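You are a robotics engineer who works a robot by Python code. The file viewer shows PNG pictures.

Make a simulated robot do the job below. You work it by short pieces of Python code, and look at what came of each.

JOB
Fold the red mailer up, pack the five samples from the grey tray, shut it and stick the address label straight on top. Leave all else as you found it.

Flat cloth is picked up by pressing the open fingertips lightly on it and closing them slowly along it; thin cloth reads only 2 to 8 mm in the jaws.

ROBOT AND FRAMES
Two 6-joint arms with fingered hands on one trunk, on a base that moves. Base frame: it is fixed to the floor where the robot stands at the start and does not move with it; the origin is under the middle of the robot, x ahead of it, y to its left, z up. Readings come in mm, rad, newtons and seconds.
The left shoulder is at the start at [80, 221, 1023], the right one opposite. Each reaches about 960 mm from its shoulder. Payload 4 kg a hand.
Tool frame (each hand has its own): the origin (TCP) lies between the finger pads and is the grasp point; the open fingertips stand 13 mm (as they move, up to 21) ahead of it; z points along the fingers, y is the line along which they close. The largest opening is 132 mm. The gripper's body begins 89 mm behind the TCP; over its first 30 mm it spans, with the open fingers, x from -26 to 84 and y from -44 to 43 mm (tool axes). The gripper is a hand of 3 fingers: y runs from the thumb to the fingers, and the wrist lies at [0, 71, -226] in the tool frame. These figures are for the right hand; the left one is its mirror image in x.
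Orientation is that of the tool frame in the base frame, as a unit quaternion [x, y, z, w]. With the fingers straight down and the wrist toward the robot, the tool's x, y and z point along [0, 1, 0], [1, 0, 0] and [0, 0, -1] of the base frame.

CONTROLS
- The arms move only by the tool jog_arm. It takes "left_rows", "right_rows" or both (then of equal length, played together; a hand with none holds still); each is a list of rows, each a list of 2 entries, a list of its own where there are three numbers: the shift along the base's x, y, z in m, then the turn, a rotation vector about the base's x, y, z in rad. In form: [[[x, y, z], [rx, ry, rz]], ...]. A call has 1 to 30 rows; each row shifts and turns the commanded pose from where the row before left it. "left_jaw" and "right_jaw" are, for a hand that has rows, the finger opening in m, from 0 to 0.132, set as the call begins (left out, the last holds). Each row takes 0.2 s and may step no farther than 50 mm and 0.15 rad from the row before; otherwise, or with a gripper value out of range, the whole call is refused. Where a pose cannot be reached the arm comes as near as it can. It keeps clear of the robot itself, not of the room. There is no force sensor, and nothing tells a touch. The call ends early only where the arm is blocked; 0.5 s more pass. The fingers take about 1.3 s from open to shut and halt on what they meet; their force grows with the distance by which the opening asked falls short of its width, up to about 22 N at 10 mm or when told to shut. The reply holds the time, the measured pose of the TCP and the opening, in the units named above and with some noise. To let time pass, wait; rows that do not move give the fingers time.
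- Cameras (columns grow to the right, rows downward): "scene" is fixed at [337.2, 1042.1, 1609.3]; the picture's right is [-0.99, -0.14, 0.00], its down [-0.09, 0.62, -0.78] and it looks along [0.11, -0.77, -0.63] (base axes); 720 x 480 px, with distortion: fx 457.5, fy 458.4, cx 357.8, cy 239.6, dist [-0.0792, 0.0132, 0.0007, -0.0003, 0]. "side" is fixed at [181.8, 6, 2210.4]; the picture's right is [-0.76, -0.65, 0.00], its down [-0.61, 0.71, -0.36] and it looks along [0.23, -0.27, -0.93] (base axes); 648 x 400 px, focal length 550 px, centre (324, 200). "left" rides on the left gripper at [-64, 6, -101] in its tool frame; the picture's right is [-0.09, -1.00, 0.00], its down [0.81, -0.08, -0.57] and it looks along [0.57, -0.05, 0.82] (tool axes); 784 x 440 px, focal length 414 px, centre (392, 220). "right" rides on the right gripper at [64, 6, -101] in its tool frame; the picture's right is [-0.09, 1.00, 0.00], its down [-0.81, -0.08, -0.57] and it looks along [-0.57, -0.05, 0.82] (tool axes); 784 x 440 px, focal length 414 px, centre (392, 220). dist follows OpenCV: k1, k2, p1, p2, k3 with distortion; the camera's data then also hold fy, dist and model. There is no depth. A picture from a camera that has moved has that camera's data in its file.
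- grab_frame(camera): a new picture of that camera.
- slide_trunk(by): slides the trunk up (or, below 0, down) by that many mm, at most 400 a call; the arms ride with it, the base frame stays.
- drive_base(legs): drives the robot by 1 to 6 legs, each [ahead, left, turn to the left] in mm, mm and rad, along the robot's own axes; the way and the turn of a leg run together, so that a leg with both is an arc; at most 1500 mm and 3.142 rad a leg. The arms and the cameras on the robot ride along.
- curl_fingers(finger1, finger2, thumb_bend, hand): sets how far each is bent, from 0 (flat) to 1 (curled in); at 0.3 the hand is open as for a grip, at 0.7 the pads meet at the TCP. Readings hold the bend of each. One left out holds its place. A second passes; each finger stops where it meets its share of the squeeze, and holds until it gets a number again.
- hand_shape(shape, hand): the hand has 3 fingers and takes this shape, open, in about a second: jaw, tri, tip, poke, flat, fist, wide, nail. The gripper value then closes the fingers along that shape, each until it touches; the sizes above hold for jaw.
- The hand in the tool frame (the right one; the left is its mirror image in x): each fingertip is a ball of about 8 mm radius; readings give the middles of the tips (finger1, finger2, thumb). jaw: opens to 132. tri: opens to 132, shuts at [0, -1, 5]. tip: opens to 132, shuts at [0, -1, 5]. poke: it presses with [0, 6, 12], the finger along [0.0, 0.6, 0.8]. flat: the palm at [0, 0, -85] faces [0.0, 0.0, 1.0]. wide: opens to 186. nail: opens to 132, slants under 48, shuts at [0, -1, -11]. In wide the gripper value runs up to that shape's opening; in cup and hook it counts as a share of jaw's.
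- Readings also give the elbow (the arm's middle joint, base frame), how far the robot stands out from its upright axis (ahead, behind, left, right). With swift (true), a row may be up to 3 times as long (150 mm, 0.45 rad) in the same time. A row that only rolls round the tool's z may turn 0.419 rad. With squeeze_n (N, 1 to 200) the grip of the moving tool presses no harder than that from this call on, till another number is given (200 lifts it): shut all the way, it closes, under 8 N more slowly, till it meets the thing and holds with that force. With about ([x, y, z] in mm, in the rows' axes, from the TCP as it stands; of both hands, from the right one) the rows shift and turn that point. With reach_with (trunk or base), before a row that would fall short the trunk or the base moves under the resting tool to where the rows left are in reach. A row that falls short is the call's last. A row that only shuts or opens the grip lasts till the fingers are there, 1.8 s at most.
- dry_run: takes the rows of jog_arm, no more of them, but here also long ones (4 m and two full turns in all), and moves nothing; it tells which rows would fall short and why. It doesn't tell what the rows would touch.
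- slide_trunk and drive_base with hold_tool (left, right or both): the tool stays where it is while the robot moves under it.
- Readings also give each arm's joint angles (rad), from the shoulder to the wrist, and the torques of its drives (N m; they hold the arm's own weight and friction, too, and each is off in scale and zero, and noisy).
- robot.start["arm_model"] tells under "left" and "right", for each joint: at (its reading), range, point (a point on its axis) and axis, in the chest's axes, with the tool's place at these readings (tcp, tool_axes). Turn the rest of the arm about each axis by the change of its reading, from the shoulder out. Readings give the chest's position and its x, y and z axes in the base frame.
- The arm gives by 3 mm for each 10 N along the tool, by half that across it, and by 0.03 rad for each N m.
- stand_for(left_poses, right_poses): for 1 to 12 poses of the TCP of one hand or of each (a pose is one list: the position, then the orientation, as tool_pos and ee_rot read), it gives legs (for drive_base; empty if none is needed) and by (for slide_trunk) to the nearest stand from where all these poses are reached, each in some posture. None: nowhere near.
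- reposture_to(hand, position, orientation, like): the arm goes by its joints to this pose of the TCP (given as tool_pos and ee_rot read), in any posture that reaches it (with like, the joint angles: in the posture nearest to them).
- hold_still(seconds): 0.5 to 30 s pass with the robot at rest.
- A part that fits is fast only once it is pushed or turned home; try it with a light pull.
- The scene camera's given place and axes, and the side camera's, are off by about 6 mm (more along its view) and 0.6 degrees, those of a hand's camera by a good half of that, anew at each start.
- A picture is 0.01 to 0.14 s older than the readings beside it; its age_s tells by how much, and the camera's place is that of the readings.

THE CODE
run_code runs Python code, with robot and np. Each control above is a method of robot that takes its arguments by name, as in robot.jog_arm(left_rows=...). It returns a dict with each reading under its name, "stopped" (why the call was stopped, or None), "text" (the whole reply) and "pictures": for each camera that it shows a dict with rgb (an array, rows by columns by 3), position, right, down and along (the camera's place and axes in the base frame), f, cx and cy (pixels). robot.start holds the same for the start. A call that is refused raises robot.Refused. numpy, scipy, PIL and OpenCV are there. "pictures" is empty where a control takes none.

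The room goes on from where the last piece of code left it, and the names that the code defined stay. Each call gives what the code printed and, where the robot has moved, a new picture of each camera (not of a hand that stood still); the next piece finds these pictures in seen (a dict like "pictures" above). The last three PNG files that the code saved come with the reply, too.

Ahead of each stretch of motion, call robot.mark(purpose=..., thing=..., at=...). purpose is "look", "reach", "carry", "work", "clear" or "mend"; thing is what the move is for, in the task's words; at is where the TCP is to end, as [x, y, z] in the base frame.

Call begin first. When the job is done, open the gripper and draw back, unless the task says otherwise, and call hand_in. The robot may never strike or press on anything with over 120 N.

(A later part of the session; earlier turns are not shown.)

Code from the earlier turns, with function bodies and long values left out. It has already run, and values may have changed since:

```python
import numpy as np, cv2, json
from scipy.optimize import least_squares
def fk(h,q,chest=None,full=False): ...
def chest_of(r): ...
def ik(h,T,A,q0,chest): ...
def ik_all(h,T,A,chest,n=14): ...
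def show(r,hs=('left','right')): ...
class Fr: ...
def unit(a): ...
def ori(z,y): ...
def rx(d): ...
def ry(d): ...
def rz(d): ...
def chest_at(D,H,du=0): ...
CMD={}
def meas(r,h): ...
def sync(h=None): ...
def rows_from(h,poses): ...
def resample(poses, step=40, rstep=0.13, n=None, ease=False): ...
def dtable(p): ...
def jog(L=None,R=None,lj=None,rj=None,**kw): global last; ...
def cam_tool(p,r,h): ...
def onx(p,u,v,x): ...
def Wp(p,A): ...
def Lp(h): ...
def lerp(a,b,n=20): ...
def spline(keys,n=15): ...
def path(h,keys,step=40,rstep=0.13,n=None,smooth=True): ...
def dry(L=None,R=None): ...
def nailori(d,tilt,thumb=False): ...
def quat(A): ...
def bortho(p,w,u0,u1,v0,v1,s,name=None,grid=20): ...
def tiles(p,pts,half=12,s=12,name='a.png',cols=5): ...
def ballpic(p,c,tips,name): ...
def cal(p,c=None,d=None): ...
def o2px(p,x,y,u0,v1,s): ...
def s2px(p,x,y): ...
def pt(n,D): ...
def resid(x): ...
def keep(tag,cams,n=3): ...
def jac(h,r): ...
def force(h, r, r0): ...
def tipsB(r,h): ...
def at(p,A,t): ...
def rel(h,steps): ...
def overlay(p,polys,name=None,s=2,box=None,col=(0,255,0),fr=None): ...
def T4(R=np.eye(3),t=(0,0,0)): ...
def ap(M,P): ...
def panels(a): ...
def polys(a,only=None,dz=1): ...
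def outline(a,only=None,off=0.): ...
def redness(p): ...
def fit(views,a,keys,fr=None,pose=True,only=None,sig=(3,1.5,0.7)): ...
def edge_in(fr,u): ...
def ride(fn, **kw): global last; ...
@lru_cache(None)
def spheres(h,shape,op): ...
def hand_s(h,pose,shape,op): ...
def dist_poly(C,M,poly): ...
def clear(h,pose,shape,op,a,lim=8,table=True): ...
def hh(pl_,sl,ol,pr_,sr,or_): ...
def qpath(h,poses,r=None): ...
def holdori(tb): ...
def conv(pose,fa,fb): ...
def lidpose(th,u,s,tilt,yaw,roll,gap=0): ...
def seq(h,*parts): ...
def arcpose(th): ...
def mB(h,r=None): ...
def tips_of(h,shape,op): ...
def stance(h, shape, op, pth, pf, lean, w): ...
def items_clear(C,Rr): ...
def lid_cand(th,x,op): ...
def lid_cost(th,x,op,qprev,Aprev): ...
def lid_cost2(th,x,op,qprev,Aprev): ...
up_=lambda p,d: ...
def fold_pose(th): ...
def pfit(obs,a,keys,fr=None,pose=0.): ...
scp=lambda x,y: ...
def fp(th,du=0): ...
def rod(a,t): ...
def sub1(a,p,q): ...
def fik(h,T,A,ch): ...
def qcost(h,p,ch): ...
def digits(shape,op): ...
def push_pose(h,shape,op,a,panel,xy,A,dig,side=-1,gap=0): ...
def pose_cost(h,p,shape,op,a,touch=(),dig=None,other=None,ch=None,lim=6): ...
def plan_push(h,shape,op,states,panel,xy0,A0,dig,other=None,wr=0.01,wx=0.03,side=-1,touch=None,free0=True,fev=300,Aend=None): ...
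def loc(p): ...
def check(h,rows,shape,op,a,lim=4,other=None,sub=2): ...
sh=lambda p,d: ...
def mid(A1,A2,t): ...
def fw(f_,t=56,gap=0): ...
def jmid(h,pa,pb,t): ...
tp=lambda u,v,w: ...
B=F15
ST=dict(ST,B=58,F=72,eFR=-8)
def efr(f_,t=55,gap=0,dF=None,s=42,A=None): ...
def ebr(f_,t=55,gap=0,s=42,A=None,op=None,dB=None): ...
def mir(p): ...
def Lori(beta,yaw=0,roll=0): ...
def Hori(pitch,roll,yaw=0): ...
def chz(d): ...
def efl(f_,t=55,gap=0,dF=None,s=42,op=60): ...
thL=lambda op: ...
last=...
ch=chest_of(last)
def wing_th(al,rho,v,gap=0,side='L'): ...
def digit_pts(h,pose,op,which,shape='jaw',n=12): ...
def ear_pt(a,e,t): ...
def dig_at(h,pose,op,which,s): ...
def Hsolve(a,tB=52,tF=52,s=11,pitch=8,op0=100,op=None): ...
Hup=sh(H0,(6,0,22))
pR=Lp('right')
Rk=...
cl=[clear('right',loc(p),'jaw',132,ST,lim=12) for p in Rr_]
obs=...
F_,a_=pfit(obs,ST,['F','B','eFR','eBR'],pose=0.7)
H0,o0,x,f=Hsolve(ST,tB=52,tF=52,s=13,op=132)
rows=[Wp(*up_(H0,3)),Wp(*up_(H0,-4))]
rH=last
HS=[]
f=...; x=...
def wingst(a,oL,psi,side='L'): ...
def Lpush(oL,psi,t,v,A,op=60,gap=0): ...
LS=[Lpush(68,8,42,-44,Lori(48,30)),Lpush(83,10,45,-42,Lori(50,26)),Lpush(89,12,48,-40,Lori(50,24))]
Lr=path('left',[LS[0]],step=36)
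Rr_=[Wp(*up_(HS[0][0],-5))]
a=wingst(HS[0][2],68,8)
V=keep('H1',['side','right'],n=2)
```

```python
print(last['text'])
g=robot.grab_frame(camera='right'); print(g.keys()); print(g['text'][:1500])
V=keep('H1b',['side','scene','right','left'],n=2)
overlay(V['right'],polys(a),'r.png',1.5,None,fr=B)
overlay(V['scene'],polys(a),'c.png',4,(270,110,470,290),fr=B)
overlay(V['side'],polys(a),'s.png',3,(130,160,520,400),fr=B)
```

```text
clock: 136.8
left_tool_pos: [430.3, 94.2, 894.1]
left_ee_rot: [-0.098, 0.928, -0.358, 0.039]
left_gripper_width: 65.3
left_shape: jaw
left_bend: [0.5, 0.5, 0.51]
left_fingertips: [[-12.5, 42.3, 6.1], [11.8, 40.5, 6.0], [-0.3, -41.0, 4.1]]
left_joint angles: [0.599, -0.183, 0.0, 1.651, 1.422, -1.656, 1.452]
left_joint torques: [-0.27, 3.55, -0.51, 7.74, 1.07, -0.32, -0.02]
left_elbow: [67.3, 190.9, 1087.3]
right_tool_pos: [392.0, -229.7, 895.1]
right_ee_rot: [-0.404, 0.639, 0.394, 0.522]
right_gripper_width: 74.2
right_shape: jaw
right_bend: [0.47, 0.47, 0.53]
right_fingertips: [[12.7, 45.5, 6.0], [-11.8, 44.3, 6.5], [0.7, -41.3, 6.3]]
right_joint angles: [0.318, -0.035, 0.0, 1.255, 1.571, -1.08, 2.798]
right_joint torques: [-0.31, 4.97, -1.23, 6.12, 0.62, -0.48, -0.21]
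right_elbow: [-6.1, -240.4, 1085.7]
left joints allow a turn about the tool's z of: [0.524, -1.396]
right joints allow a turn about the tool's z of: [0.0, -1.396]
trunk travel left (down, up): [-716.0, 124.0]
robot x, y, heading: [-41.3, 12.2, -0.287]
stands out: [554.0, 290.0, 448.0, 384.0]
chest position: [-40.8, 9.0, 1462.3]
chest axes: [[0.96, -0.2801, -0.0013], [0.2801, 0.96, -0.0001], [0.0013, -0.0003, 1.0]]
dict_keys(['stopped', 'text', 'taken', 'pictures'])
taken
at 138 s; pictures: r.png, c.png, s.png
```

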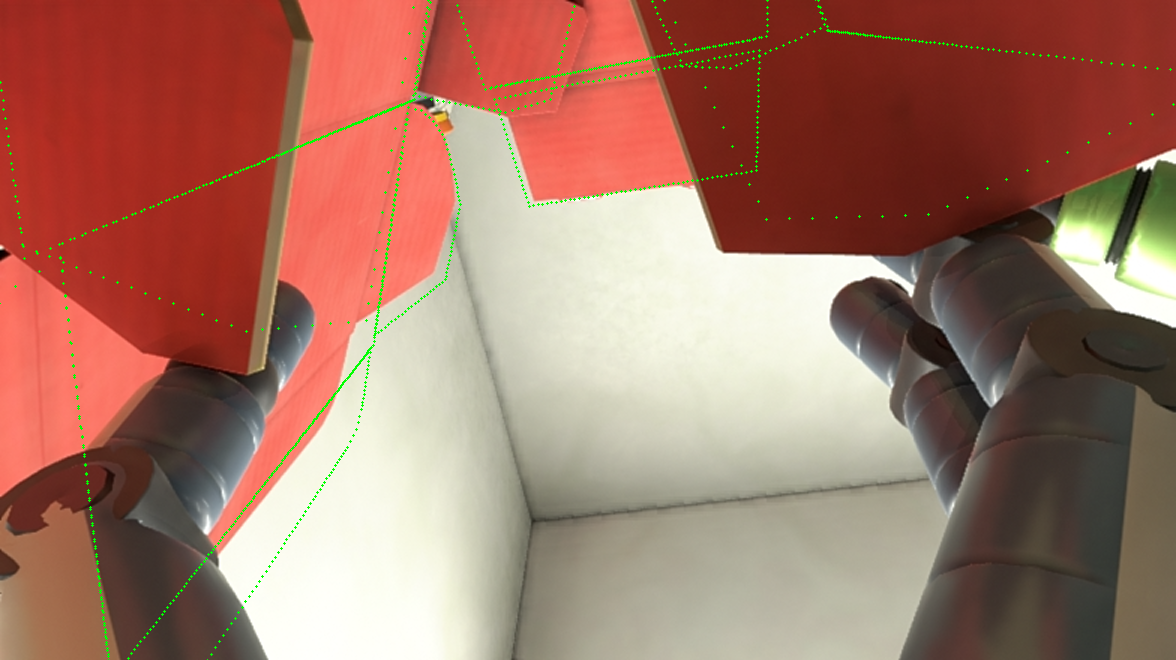

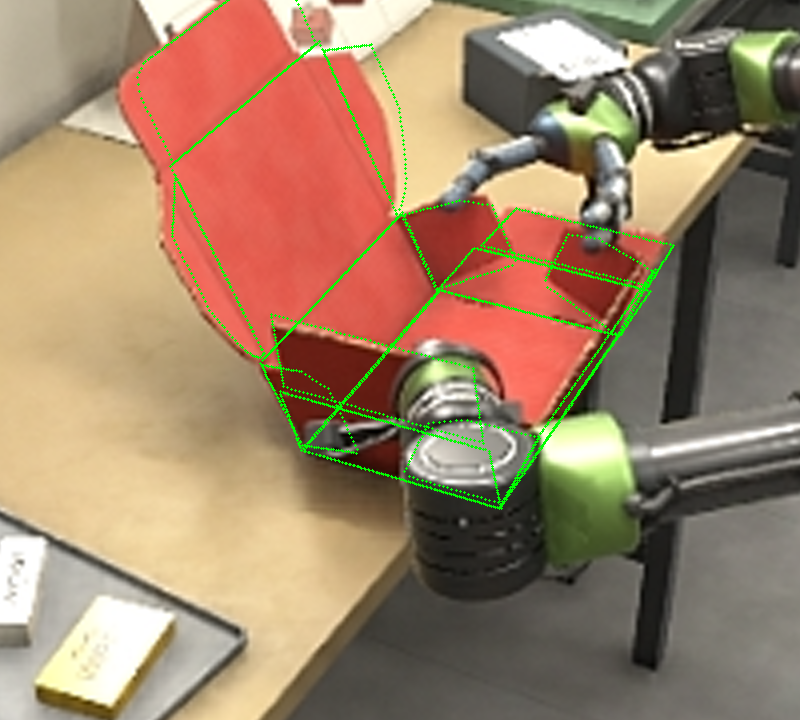

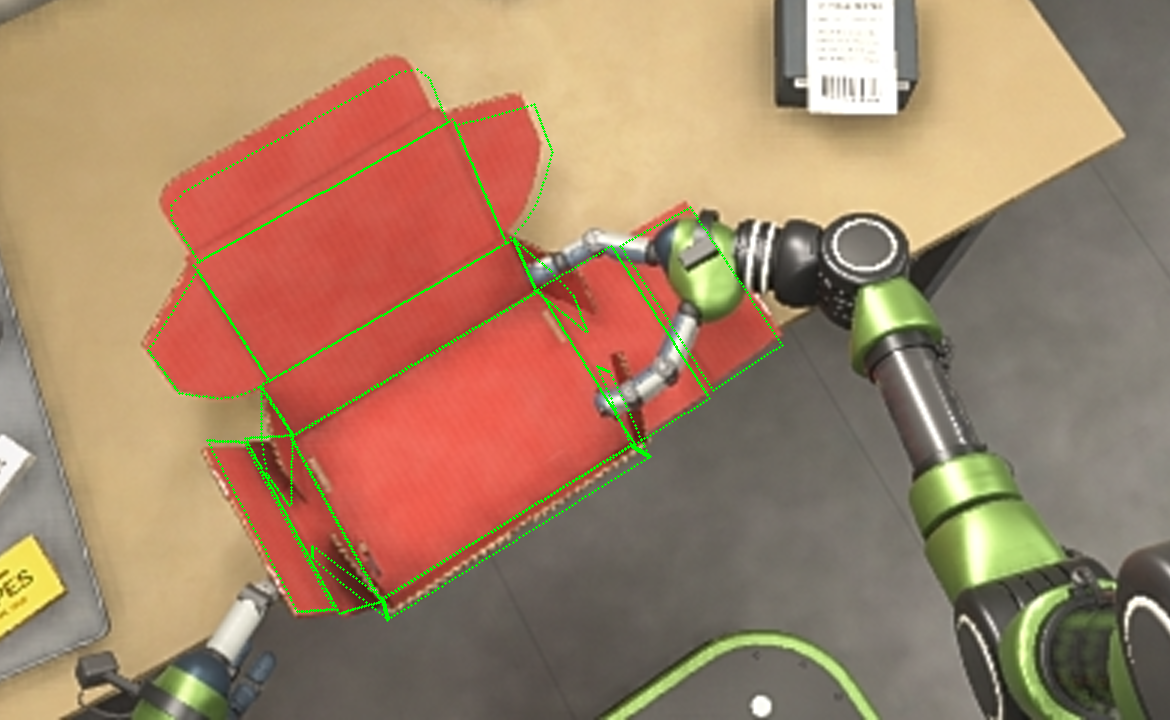

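```python
last=robot.hold_still(seconds=0.5)
print(last['right_gripper_width'],last['right_bend'],tipsB(last,'right'),mB('right')[0]-Lp('right')[0],force('right',last,rH),last['left_gripper_width'])
V=keep('H1c',['side','scene','right','left'],n=2)
a=dict(ST,F=75,B=59,eFR=78,eBR=70,oL=66,sL=8,eFL=80,eBL=72)
F_,a_=fit([V['side'],V['scene']],a,['B','F','oL'],pose=True,only=['iL','oR','iR','lid','tuck','dR','dL','F'])
obs=[(V['right'],'eBR',(-69.8,51),(96,234)),(V['right'],'eBR',(-57,74.5),(171,249)),(V['right'],'eBR',(-7,74.5),(202,26)),(V['right'],'eFR',(69.8,51),(607,170)),(V['right'],'eFR',(57,74.5),(480,167))]
F2,a2=pfit(obs,a_,['F','B','eFR','eBR'],fr=F_,pose=0.7)
overlay(V['right'],polys(a2),'r.png',1.5,None,fr=F2)
overlay(V['left'],polys(a2),'l.png',1.5,None,fr=F2)
overlay(V['side'],polys(a2),'s.png',3,(130,160,520,400),fr=F2)
```

```text
102.9 [0.39, 0.39, 0.39] [[112.8 -53.5  86.2]
 [109.4 -52.  110.6]
 [120.1  68.5  89. ]] [-0.75  0.13  1.13] [ 0.3 -1.2 -2.9] 60.4
fit [ 2.8 -1. ] yaw 1.37 {'B': np.float64(59.7), 'F': np.float64(77.0), 'oL': np.float64(66.8)} -330.7
pfit [0.6 1.2 0.4] {'F': 76.6, 'B': 58.8, 'eFR': 69.4, 'eBR': 68.5} [ 0.9  1.  -0.6 -0.2 -0.   0.3  0.2 -2.3  1.8 -2.6]
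at 138 s; pictures: scene, side, r.png, l.png, s.png
```

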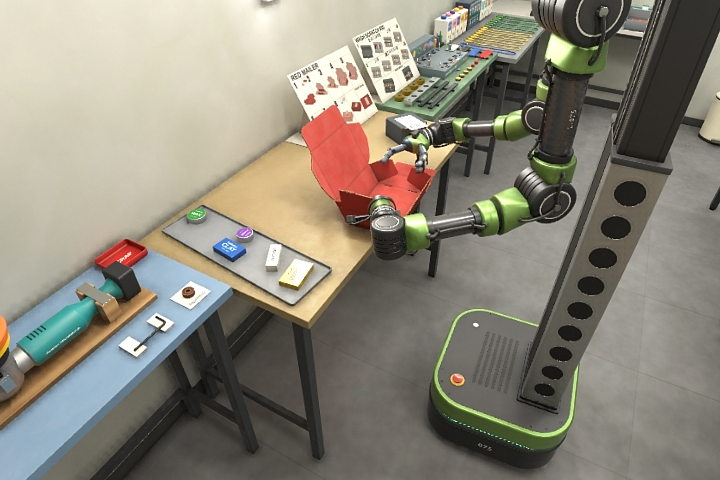

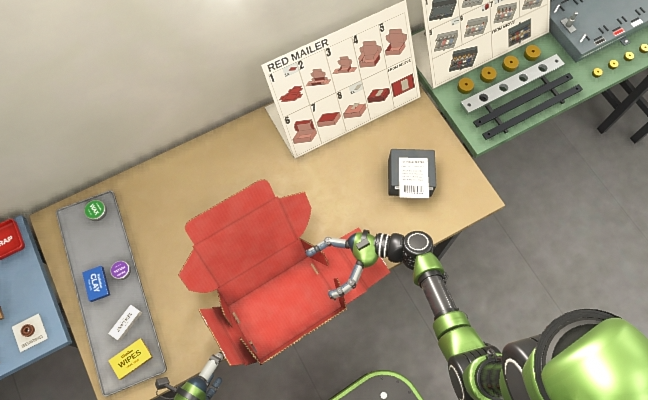

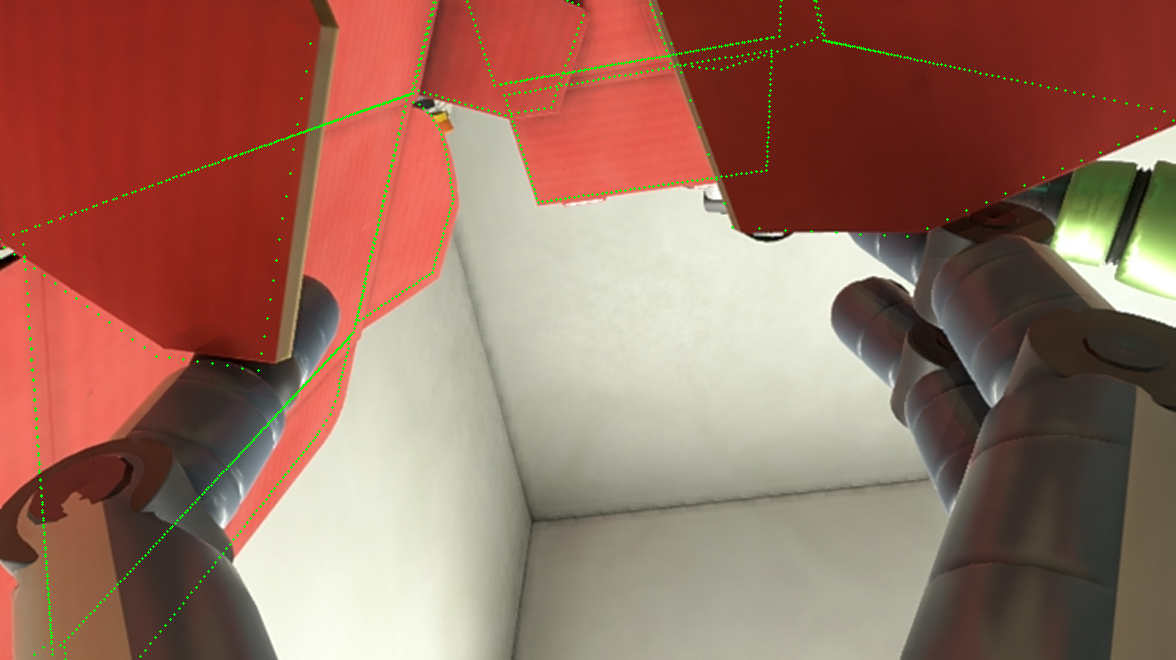

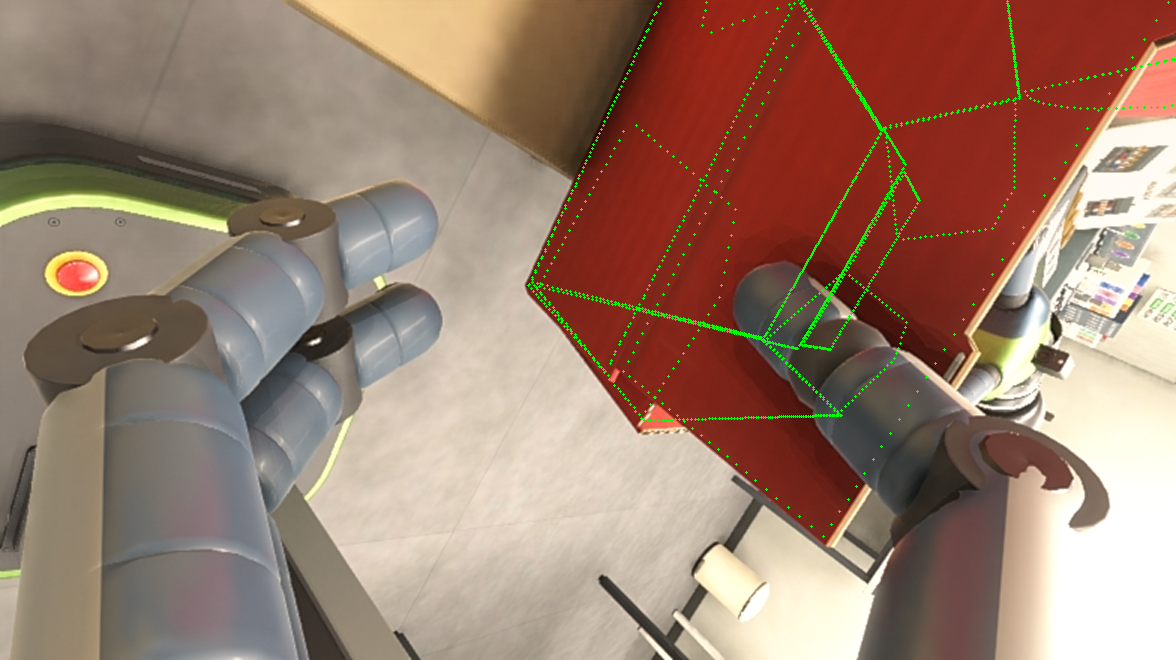

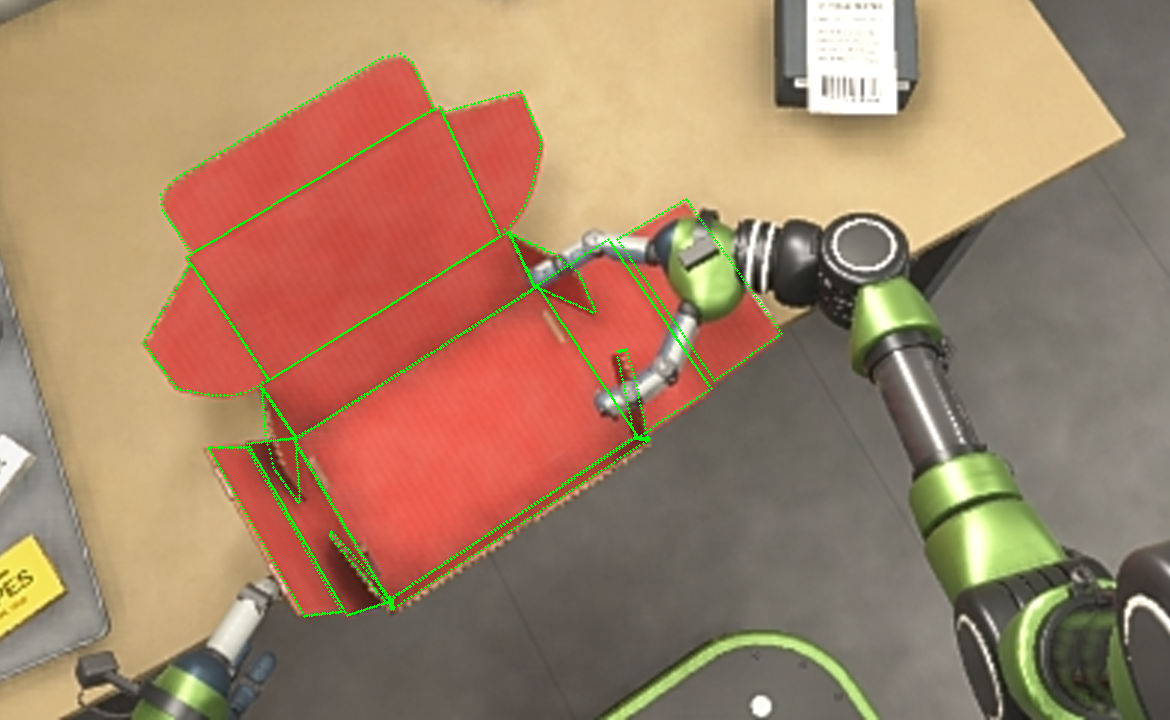

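```python
Bold=B; B=Fr(Bold.W([3,-0.5,0]),Bold.ang+np.radians(1.45))
ST.update(F=76,B=59,eFR=70,eBR=69,oL=67,sL=8,eFL=78,eBL=72)
RT,RF=-2.3,0.3   # observed contact offsets of thumb / finger against the model radius
def H2solve(a,tB,tF,sT=15,sF=15,pitch=8,v=None,opT=None,opF=None,preT=0,preF=0,x0=None):
    def nrm(e,t):
        d=ear_pt(a,e,min(t+5,74))-ear_pt(a,e,t-5); d[0]=0; d=unit(d); n=np.array([0,-d[2],d[1]]); return n*np.sign(n[2])
    def mk(x): return (x[:3].copy(),Hori(pitch,x[3],x[4]))
    def res(x):
        p=mk(x); oT=opT or float(np.clip(x[5],2,132)); oF=opF or float(np.clip(x[6],2,132)); tb=tB if tB else x[7]
        c1,r1=dig_at('right',p,oT,'th',sT); c2,r2=dig_at('right',p,oF,'f1',sF)
        return np.r_[c1-ear_pt(a,'eBR',tb)-nrm('eBR',tb)*(r1+RT)+[0,0,preT],c2-ear_pt(a,'eFR',tF)-nrm('eFR',tF)*(r2+RF)+[0,0,preF],0.05*x[4],1e-2*(x[5]-oT),1e-2*(x[6]-oF),(x[1]-v) if v is not None else 1e-3*(x[5]-x[6]),1e-3*(x[7]-46)]
    r=least_squares(res,x0 if x0 is not None else [125,10,90,5,0.5,90,90,46],diff_step=1e-2); x=r.x
    return mk(x),x,r.fun[:6]
print(Lp('right')[0],mB('right')[0])
for Fv in (76,79,82):
    p,x,f=H2solve(dict(ST,F=Fv,B=55,eFR=72),None,43,sT=14,sF=17,opT=132,opF=132,preT=3,preF=3); print(Fv,x.round(1),f.round(1),fik('right',*Wp(*p),ch)[0].round())
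for Fv,Bv,e1,e2,v in ((82,72,85,82,12),(85,81,95,93,9),(87.5,87.5,98,98,8)):
    p,x,f=H2solve(dict(ST,F=Fv,B=Bv,eFR=e1,eBR=e2),46,43,sT=14,sF=17,v=v,preT=3,preF=3); print(Fv,Bv,x.round(1),f.round(1),fik('right',*Wp(*p),ch)[0].round())
```

```text
[117.22   3.01  93.66] [116.47   3.15  94.79]
76 [126.6  10.8  91.6   3.3  -3.4 132.  132.   52.7] [-0. -0. -0.  0.  0.  0.] [ 19.   1.  68.  91. -64. 157.]
79 [125.9  15.3  90.2   3.4  -2.8 132.  132.   48.9] [-0. -0. -0.  0.  0.  0.] [ 19.   2.  66.  91. -64. 157.]
82 [125.1  19.7  88.2   3.9  -2.  132.  132.   44.3] [-0. -0. -0.  0.  0.  0.] [ 19.   3.  64.  91. -64. 157.]
82 72 [114.9  12.   87.8   5.1  -2.9  72.6 100.5  46. ] [-0.  0. -0.  0. -0.  0.] [ 17.   1.  67.  91. -62. 159.]
85 81 [107.8   9.   84.5   7.6  -2.9  44.   76.   46. ] [-0.  0. -0.  0.  0.  0.] [ 16.  -0.  68.  89. -61. 162.]
87.5 87.5 [105.3   8.   80.8  10.9  -1.6  26.6  62.4  46. ] [-0.  0. -0.  0.  0.  0.] [ 16.   1.  67.  87. -61. 165.]
at 138 s; pictures: none, as the robot has not moved
```

```python
p1,x1,f=H2solve(dict(ST,F=86,B=55,eFR=74),None,42,sT=14,sF=19,opT=132,opF=103,preT=4,preF=3); print(x1.round(1),f.round(1))
pc=Lp('right')
def Hmid(pa,pb,t,droll):
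    p=(pa[0]+(pb[0]-pa[0])*t,mid(pa[1],pb[1],t)); f1=tips_of('right','jaw',103)[0]; c=p[0]+p[1]@f1
    return at(c,p[1]@rz(droll),f1)
K=[Hmid(pc,p1,0.1,-4),Hmid(pc,p1,0.55,-6),Hmid(pc,p1,1.0,-5),p1]
for p in K: print(p[0].round(1),dig_at('right',p,132,'th',14)[0].round(1),dig_at('right',p,103,'f1',19)[0].round(1))
robot.mark(purpose='mend',thing='thumb hold on the back-right ear of the red mailer',at=Wp(*p1)[0].round().tolist())
last=robot.curl_fingers(finger1=0.39,finger2=0.39,thumb_bend=0.3,hand='right')
print(last['right_bend'],tipsB(last,'right'))
jog(R=[Wp(*p) for p in K])
print(last['right_bend'],tipsB(last,'right'),force('right',last,rH))
a=dict(ST,F=86,B=55,eFR=74)
V=keep('H2',['side','scene','right'],n=2)
overlay(V['right'],polys(a),'r.png',1.5,None,fr=B)
overlay(V['side'],polys(a),'s.png',3,(130,160,520,400),fr=B)
```

```text
[122.9  16.2  87.7   2.4  -5.3 131.7 103.3  48.5] [-0. -0. -0.  0.  0.  0.]
[117.2   3.7  97.2] [131.1  72.7  97.7] [128.7 -55.9  88. ]
[119.4   9.2  96.6] [133.6  77.9 100.9] [130.8 -49.9  84.2]
[122.1  15.3  92.9] [137.   83.9  97.3] [132.9 -43.9  80.4]
[122.9  16.2  87.7] [138.7  84.8  86.1] [132.9 -43.9  80.3]
[0.39, 0.39, 0.26] [[108.9 -58.2  85.9]
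 [105.6 -56.5 110.3]
 [130.4  92.7  87. ]]
right n 4 at [122.8  16.7  89. ] err [-0.2  0.5  1.2] rot err [0.003, -0.006, -0.001] w 139.2
["right joints allow a turn about the tool's z of: [0.175, -1.222]"]
[0.39, 0.39, 0.15] [[113.8 -41.7  78.3]
 [110.4 -41.  102.8]
 [139.3 109.7  85.5]] [-0.6 -0.9 -3. ]
at 142 s; pictures: scene, right, side, r.png, s.png
```

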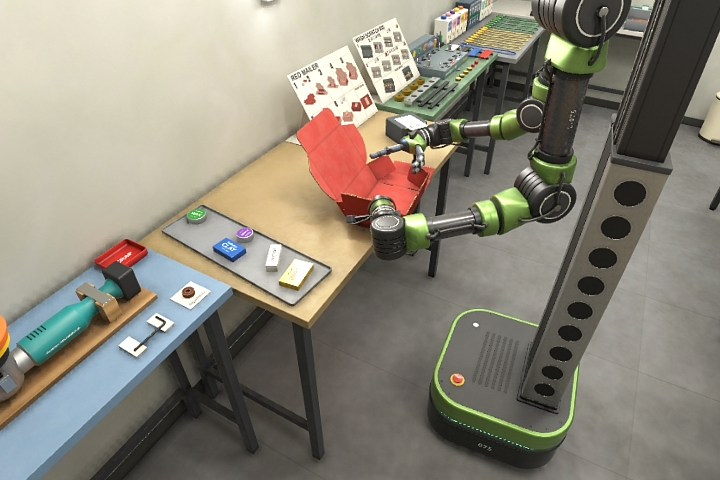

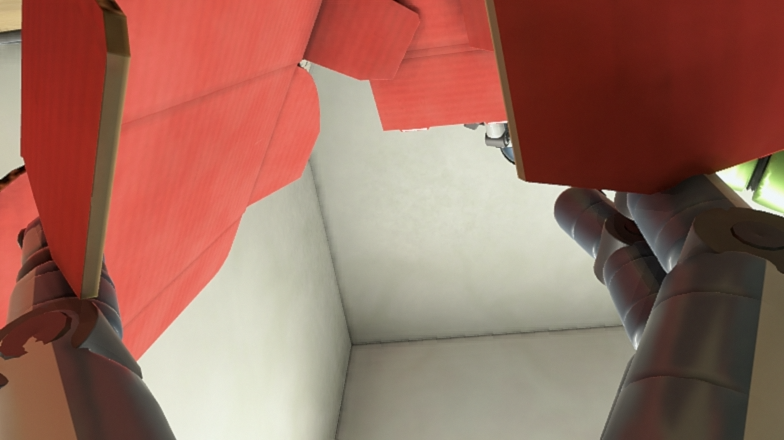

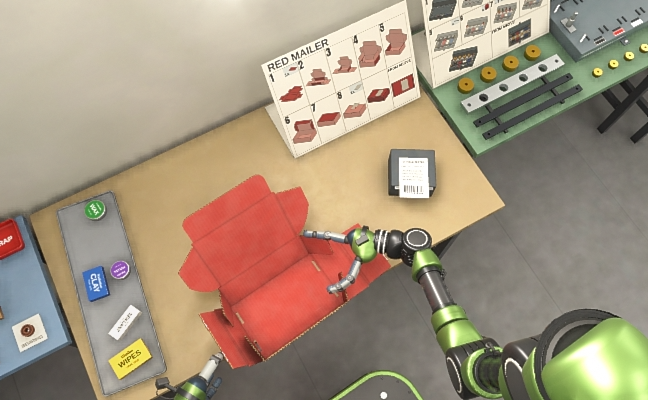

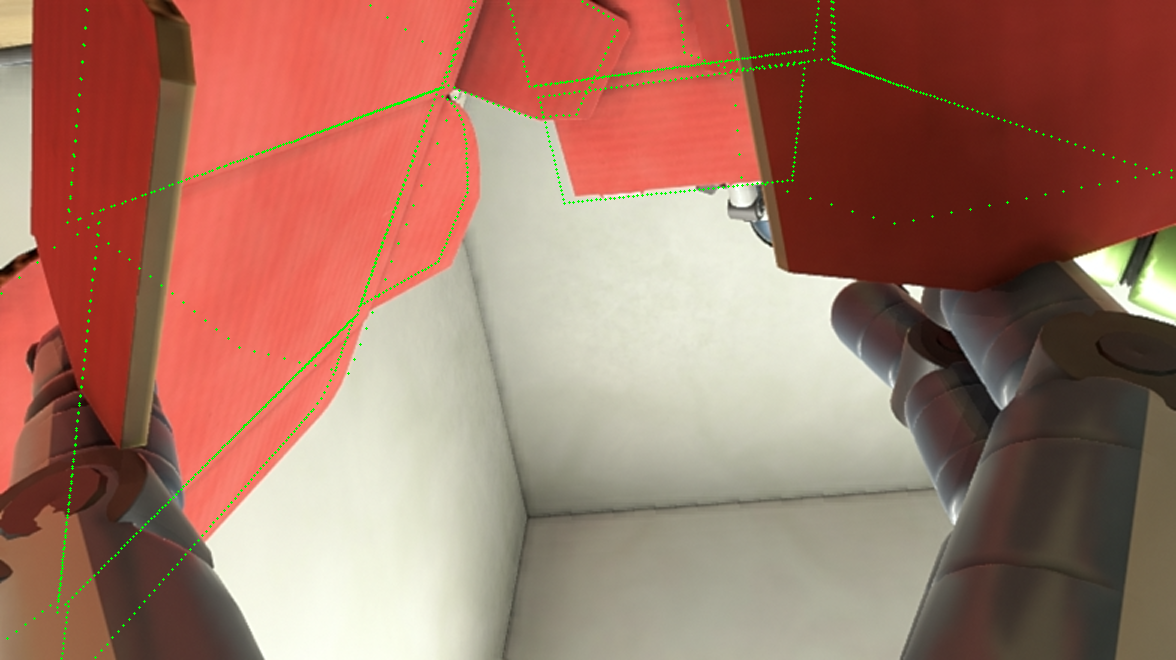

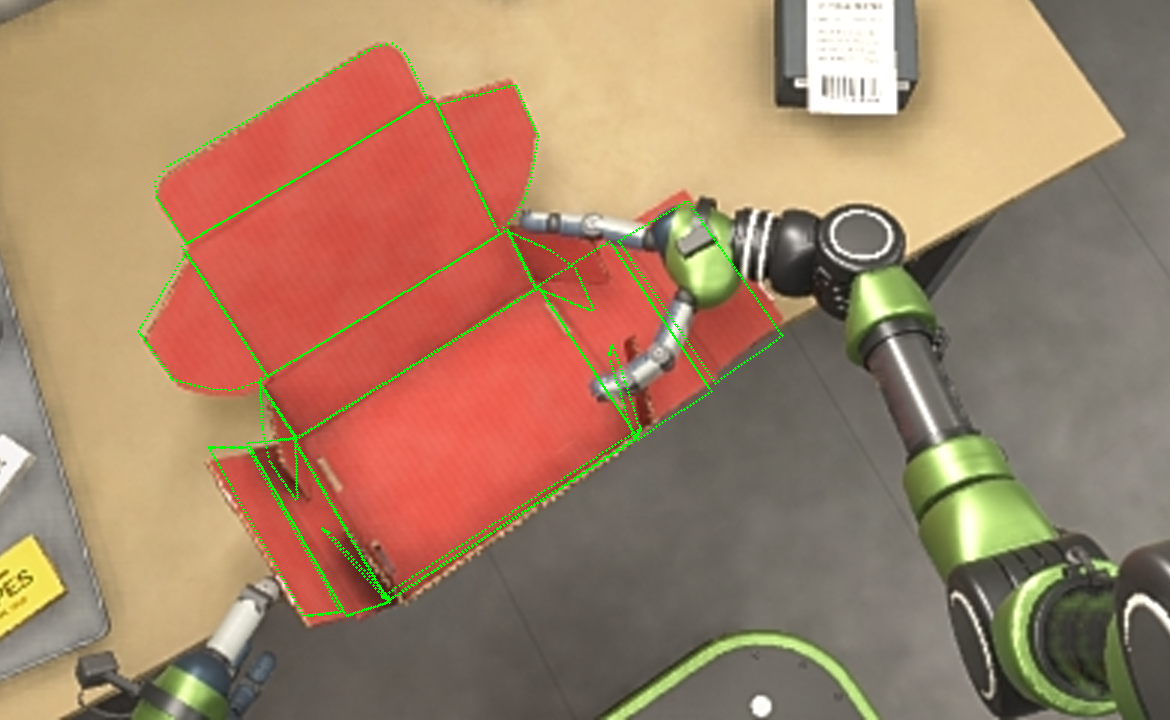

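```python
V=keep('H2b',['side','scene','right','left'],n=2)
a=dict(ST,F=83,B=55,eFR=62,eBR=35,oL=64,sL=8)
F_,a_=fit([V['side'],V['scene']],a,['B','F','oL'],fr=Fr(B.W([4,2,0]),B.ang+np.radians(2)),pose=True,only=['iL','oR','iR','lid','tuck','dR','dL','F'])
print(B.L(F_.o).round(1),np.degrees(F_.ang-B.ang))
overlay(V['left'],polys(a_),'l.png',1.5,None,fr=F_)
overlay(V['scene'],polys(a_),'c.png',4,(270,100,470,280),fr=F_)
overlay(V['side'],polys(a_),'s.png',3,(130,160,520,400),fr=F_)
```

```text
fit [ 3.5 -2.7] yaw 0.22 {'B': np.float64(55.7), 'F': np.float64(80.6), 'oL': np.float64(62.7)} -311.4
[ 7.6 -0.6  0. ] 2.2184453224927534
at 142 s; pictures: l.png, c.png, s.png
```

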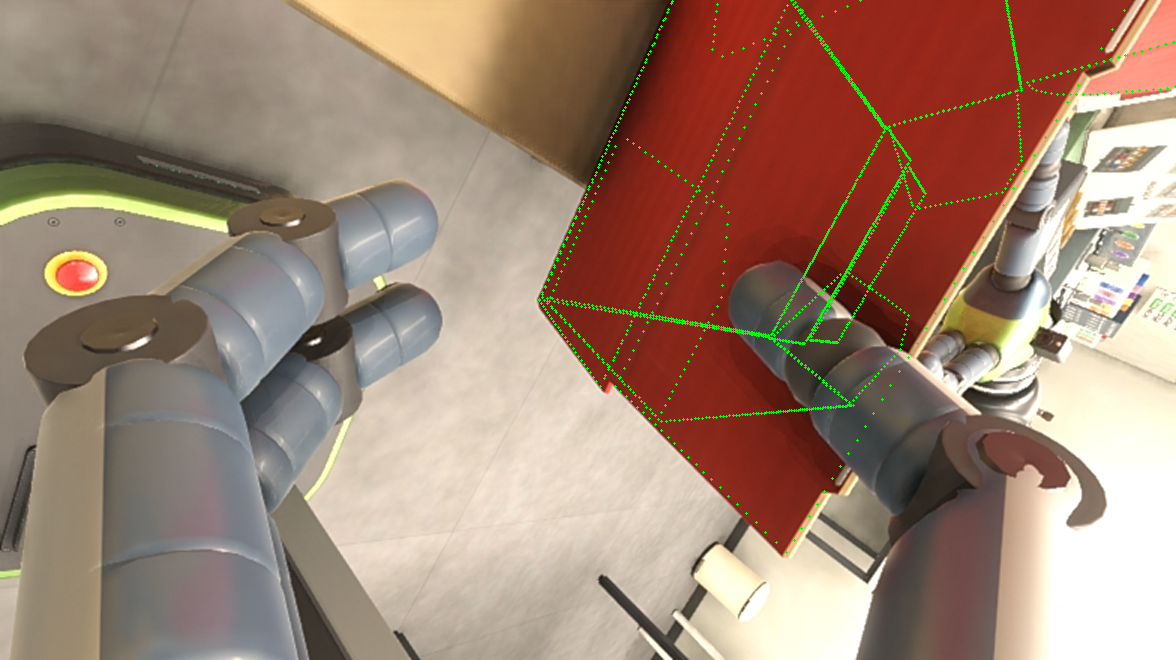

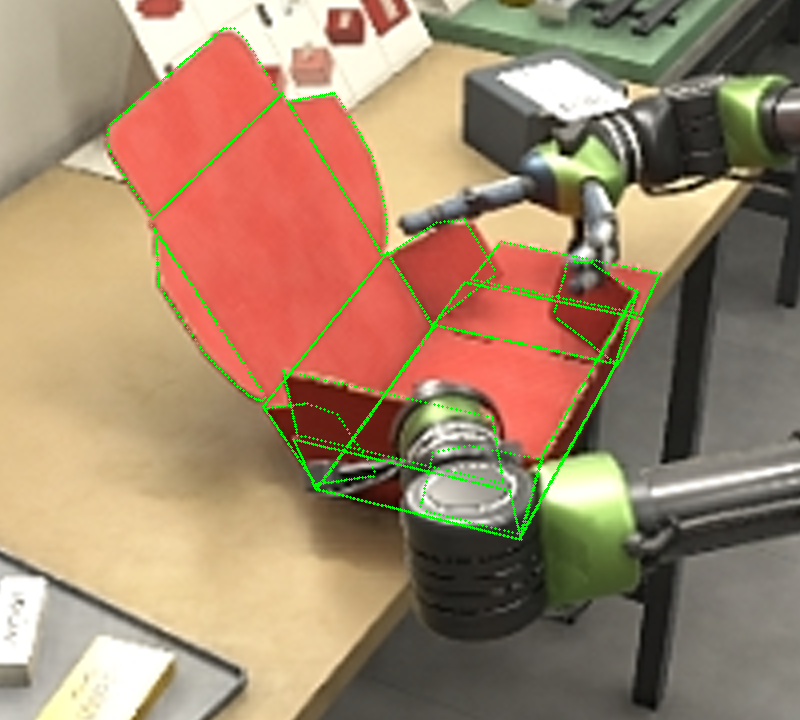

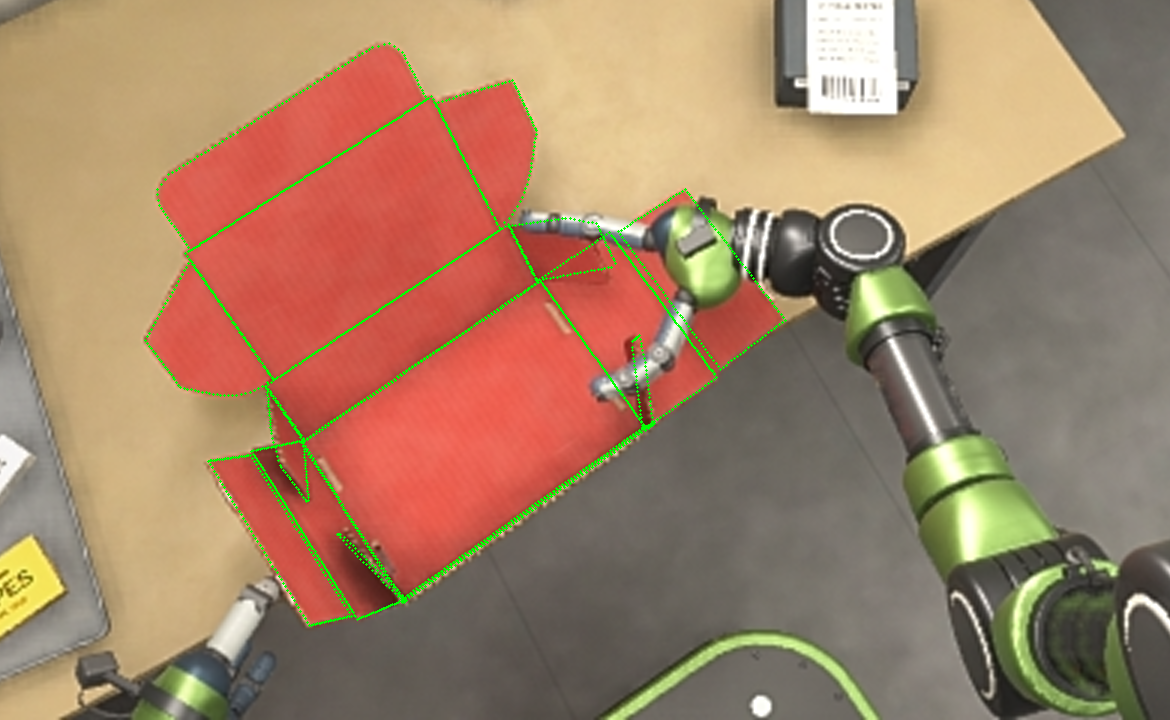

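```python
B=F_; ST.update(F=66,B=55.5,eFR=68,eBR=52,oL=47,sL=7,eFL=66,eBL=62)
def pinch_ear(a,e='eBR',t=34,s=52,lam=40,back=0):
    M=panels(a)[e][0]; sg=-1 if e in('eBR','eFL') else 1; hdir=M[:3,0]*sg; ed=M[:3,1]; m=-M[:3,2]
    l=np.radians(lam); z=-(hdir*np.cos(l)+ed*np.sin(l)); A=ori(z,m)
    return (ap(M,[(sg*s,t)])[0]-z*back,A)
for Bv,e,op,bk in ((55.5,52,44,45),(55.5,52,44,0),(55.5,52,4,0),(72,60,4,0),(88,68,4,0),(88,90,4,0)):
    a=dict(ST,B=Bv,eBR=e); p=pinch_ear(a,back=bk); print(Bv,e,p[0].round(),p[1][:,2].round(2),fik('right',*Wp(*p),ch)[0].round(),clear('right',p,'jaw',op,a,lim=14))
pP=pinch_ear(dict(ST,B=88,eBR=68))
def rollpose(psi,t,v,beta,yaw,lean,op,oL=89,gap=0):
    a=wingst(dict(ST,B=88,F=86,eBR=68),oL,psi); return push_pose('left','jaw',op,a,'iL',(v,t),Lori(beta,yaw,lean),'th',gap=gap),a
for psi,t,v,b,yw,ln,op in ((12,50,-25,50,24,0,60),(35,54,-25,52,20,4,60),(60,56,-25,58,15,8,60),(85,56,-25,68,10,12,60),(110,55,-25,79,5,16,60),(135,53,-25,88,0,18,46),(160,52,-25,90,0,18,26),(180,52,-25,90,0,18,10)):
    p,a=rollpose(psi,t,v,b,yw,ln,op); print(psi,p[0].round(),fik('left',*Wp(*p),ch)[0].round(),hh(p,'jaw',op,pP,'jaw',4)[0],clear('left',p,'jaw',op,a,lim=12))
print([round(float(edge_in(B,u))) for u in (-278,-123,0,123,200,278)])
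```

```text
55.5 52 [160.  87. 100.] [-0.4  -0.02 -0.92] [   8.   27.   58.   55. -116.   56.] {}
55.5 52 [142.  87.  59.] [-0.4  -0.02 -0.92] [   6.   29.   49.   53. -110.   50.] {}
55.5 52 [142.  87.  59.] [-0.4  -0.02 -0.92] [   6.   29.   49.   53. -110.   50.] {'f1m/eBR-': 14, 'f1d/eBR-': 5, 'f1T/eBR-': 1, 'f2m/eBR-': 14, 'f2d/eBR-': 5, 'f2T/eBR-': 1, 'thd/eBR+': 6, 'thT/eBR+': 2}
72 60 [138.  67.  60.] [-0.32  0.29 -0.9 ] [   6.   11.   77.   53. -100.   50.] {'f1m/eBR-': 14, 'f1d/eBR-': 5, 'f1T/eBR-': 1, 'f2m/eBR-': 14, 'f2d/eBR-': 5, 'f2T/eBR-': 1, 'thd/eBR+': 6, 'thT/eBR+': 2}
88 68 [134.  50.  54.] [-0.24  0.57 -0.79] [  5.  -3.  90.  54. -83.  42.] {'f1m/eBR-': 14, 'f1d/eBR-': 5, 'f1T/eBR-': 1, 'f2m/eBR-': 14, 'f2d/eBR-': 5, 'f2T/eBR-': 1, 'thd/eBR+': 6, 'thT/eBR+': 2}
88 90 [121.  47.  54.] [ 0.    0.62 -0.79] [ -5.  -9.  96.  47. -58.  63.] {'f1m/eBR-': 14, 'f1d/eBR-': 5, 'f1T/eBR-': 1, 'f2m/eBR-': 14, 'f2d/eBR-': 5, 'f2T/eBR-': 1, 'thd/eBR+': 6, 'thT/eBR+': 2}
12 [-153.  -38.  112.] [ 22. -13. 101.  80. -86.  89.] 219 {'thm/iL-': 12, 'thd/iL-': 3, 'thT/iL-': 0}
35 [-130.  -35.  111.] [ 17. -13. 102.  78. -84.  86.] 195 {'thd/iL-': 5, 'thT/iL-': 0}
60 [-110.  -32.  100.] [ 11. -12. 103.  72. -82.  85.] 170 {'f2d/eFL-': 11, 'f2T/eFL-': 6, 'f1T/oL-': 9, 'f2d/oL-': 8, 'f2T/oL-': 3, 'f1T/sL-': 10, 'f2d/sL-': 8, 'f2T/sL-': 4, 'f2T/iL-': 11, 'thd/iL-': 6, 'thT/iL-': 0}
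85 [-101.  -29.   81.] [  4. -12. 104.  62. -78.  85.] 156 {'f1d/eFL-': 10, 'f1T/eFL-': 5, 'f2d/eFL-': 6, 'f2T/eFL-': 2, 'f1d/oL-': 7, 'f1T/oL-': 3, 'f2d/oL-': 3, 'f2T/oL-': -1, 'f1d/sL+': 9, 'f1T/sL+': 8, 'f2d/sL+': 8, 'f2T/sL+': 9, 'thd/iL-': 6, 'thT/iL-': 0}
110 [-102.  -27.   64.] [ -3. -12. 105.  50. -74.  85.] 147 {'f1d/eFL-': 12, 'f1T/eFL-': 9, 'f2d/eFL-': 10, 'f2T/eFL-': 7, 'f1d/oL-': 10, 'f1T/oL-': 6, 'f2d/oL-': 8, 'f2T/oL-': 5, 'thd/iL-': 6, 'thT/iL-': 0}
135 [-106.  -26.   49.] [ -7. -12. 104.  41. -72.  86.] 146 {'f1d/eFL-': 9, 'f1T/eFL-': 5, 'f2d/eFL-': 9, 'f2T/eFL-': 6, 'f1d/oL-': 7, 'f1T/oL-': 4, 'f2d/oL-': 7, 'f2T/oL-': 4, 'thd/iL-': 6, 'thT/iL-': 0}
160 [-113.  -26.   35.] [ -7. -12. 102.  39. -70.  86.] 158 {'f1d/eFL-': 6, 'f1T/eFL-': 3, 'f2d/eFL-': 7, 'f2T/eFL-': 3, 'f1m/oL-': 12, 'f1d/oL-': 5, 'f1T/oL-': 1, 'f2m/oL-': 12, 'f2d/oL-': 5, 'f2T/oL-': 1, 'thd/iL-': 5, 'thT/iL-': 0}
180 [-122.  -26.   29.] [ -6. -12. 101.  40. -71.  83.] 174 {'f1d/eFL-': 8, 'f1T/eFL-': 4, 'f2d/eFL-': 8, 'f2T/eFL-': 4, 'thd/eFL+': 8, 'thT/eFL+': 5, 'f1d/oL-': 6, 'f1T/oL-': 2, 'f2d/oL-': 6, 'f2T/oL-': 3, 'thd/oL+': 10, 'thT/oL+': 7, 'f1T/iL+': 9, 'f2T/iL+': 9, 'thd/iL-': 4, 'thT/iL-': 0}
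[-12, -29, -43, -56, -65, -73]
at 142 s; pictures: none, as the robot has not moved
```

```python
pl=Lp('left')
for g in (0,4,8,12):
    p=Lpush(47,7,46,-36,pl[1],gap=g); print(g,p[0].round(),clear('left',p,'jaw',60,ST,lim=6))
pl2=Lpush(47,7,46,-36,pl[1],gap=6); print(pl[0].round())
pr=Lp('right'); up1=sh(pr,(3,0,14)); up2=sh(pr,(8,0,34))
hov=pinch_ear(ST,lam=48,back=50); print(fik('right',*Wp(*hov),ch)[0].round())
keepC=CMD['right']; CMD['right']=Wp(*up2)
go=path('right',[((up2[0]+hov[0])/2+[8,-5,18],jmid('right',up2,hov,0.5)[1]),hov],step=38,rstep=0.14)
check('right',go,'jaw',50,ST,lim=16); print([clear('right',loc(p),'jaw',120,ST,lim=10) for p in go[:4]])
CMD['right']=keepC
```

```text
0 [-242.  -50.   71.] {'thm/iL+': -2, 'thm/iL-': -10, 'thd/iL-': -6, 'thT/iL-': 0}
4 [-245.  -50.   68.] {'thm/iL+': 5, 'thm/iL-': -6, 'thd/iL-': -2, 'thT/iL-': 4}
8 [-248.  -50.   66.] {'thm/iL-': -2, 'thd/iL-': 2}
12 [-252.  -50.   63.] {'thm/iL-': 2, 'thd/iL-': 6}
[-214.  -45.   93.]
[  11.   22.   66.   59. -114.   53.]
0 [128.  15. 124.] [ 20   1  74  89 -66 157]    {}
1 [131.  18. 126.] [ 20   3  74  88 -70 152]    {}
2 [135.  21. 128.] [ 20   5  74  86 -74 147]    {}
3 [138.  24. 129.] [ 19   7  73  85 -77 142]    {}
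4 [141.  27. 130.] [ 19   8  74  83 -80 138]    {}
5 [144.  30. 130.] [ 18  10  74  82 -83 133]    {}
6 [147.  34. 130.] [ 18  11  75  80 -85 128]    {}
7 [149.  37. 130.] [ 17  12  76  77 -88 123]    {}
8 [152.  41. 130.] [ 16  12  77  75 -90 119]    {}
9 [154.  44. 130.] [ 15  13  77  74 -93 113]    {}
10 [156.  48. 129.] [ 15  15  75  74 -97 106]    {}
11 [158.  52. 127.] [  14   16   74   73 -100   99]    {}
12 [160.  57. 125.] [  14   17   72   72 -103   92]    {}
13 [161.  62. 121.] [  13   19   70   70 -106   85]    {}
14 [162.  66. 117.] [  13   20   69   68 -109   77]    {}
15 [163.  71. 113.] [  12   21   68   66 -111   69]    {}
16 [164.  76. 108.] [  12   21   66   62 -113   61]    {}
17 [165.  81. 103.] [  11   22   65   59 -114   53]    {}
[{}, {}, {}, {'f1T/eFR+': 8}]
at 142 s; pictures: none, as the robot has not moved
```

```python
pl2=Lpush(47,7,46,-36,pl[1],gap=10)
robot.mark(purpose='mend',thing='hold on the back-right ear of the red mailer',at=Wp(*hov)[0].round().tolist())
jog(L=path('left',[pl2],n=2),R=[Wp(*up1),Wp(*up2)])
go=path('right',[((up2[0]+hov[0])/2+[8,-5,18],jmid('right',up2,hov,0.5)[1]),hov],step=38,rstep=0.148)
jog(R=go,rj=46)
V=keep('hovBR',['side','scene','right','left'],n=2)
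F_,a_=fit([V['side'],V['scene']],ST,['B','F','oL'],pose=True,only=['iL','oR','iR','lid','tuck','dR','dL','F'])
overlay(V['right'],polys(a_),'r.png',1.5,None,fr=F_)
overlay(V['scene'],polys(a_),'c.png',4,(270,100,470,280),fr=F_)
overlay(V['side'],polys(a_),'s.png',3,(130,160,520,400),fr=F_)
```

```text
left n 2 at [-251.   -48.3   63.7] err [-1.1  1.7 -0.9] rot err [0.006, -0.004, 0.006] w 59.9
right n 2 at [122.1  11.  121.7] err [-1.8 -1.4 -0.1] rot err [0.006, -0.006, -0.0] w 145.4
["left joints allow a turn about the tool's z of: [0.524, -1.571]", "right joints allow a turn about the tool's z of: [0.0, -1.396]"]
right n 17 at [164.7  80.  103.3] err [-0.4 -1.4  0.1] rot err [0.004, 0.001, 0.003] w 45.0
["right joints allow a turn about the tool's z of: [1.92, 0.0]"]
fit [ 0.4 -0.5] yaw 0.12 {'B': np.float64(55.5), 'F': np.float64(76.8), 'oL': np.float64(46.5)} -359.9
at 147 s; pictures: scene, right, left, side, r.png, c.png, s.png
```

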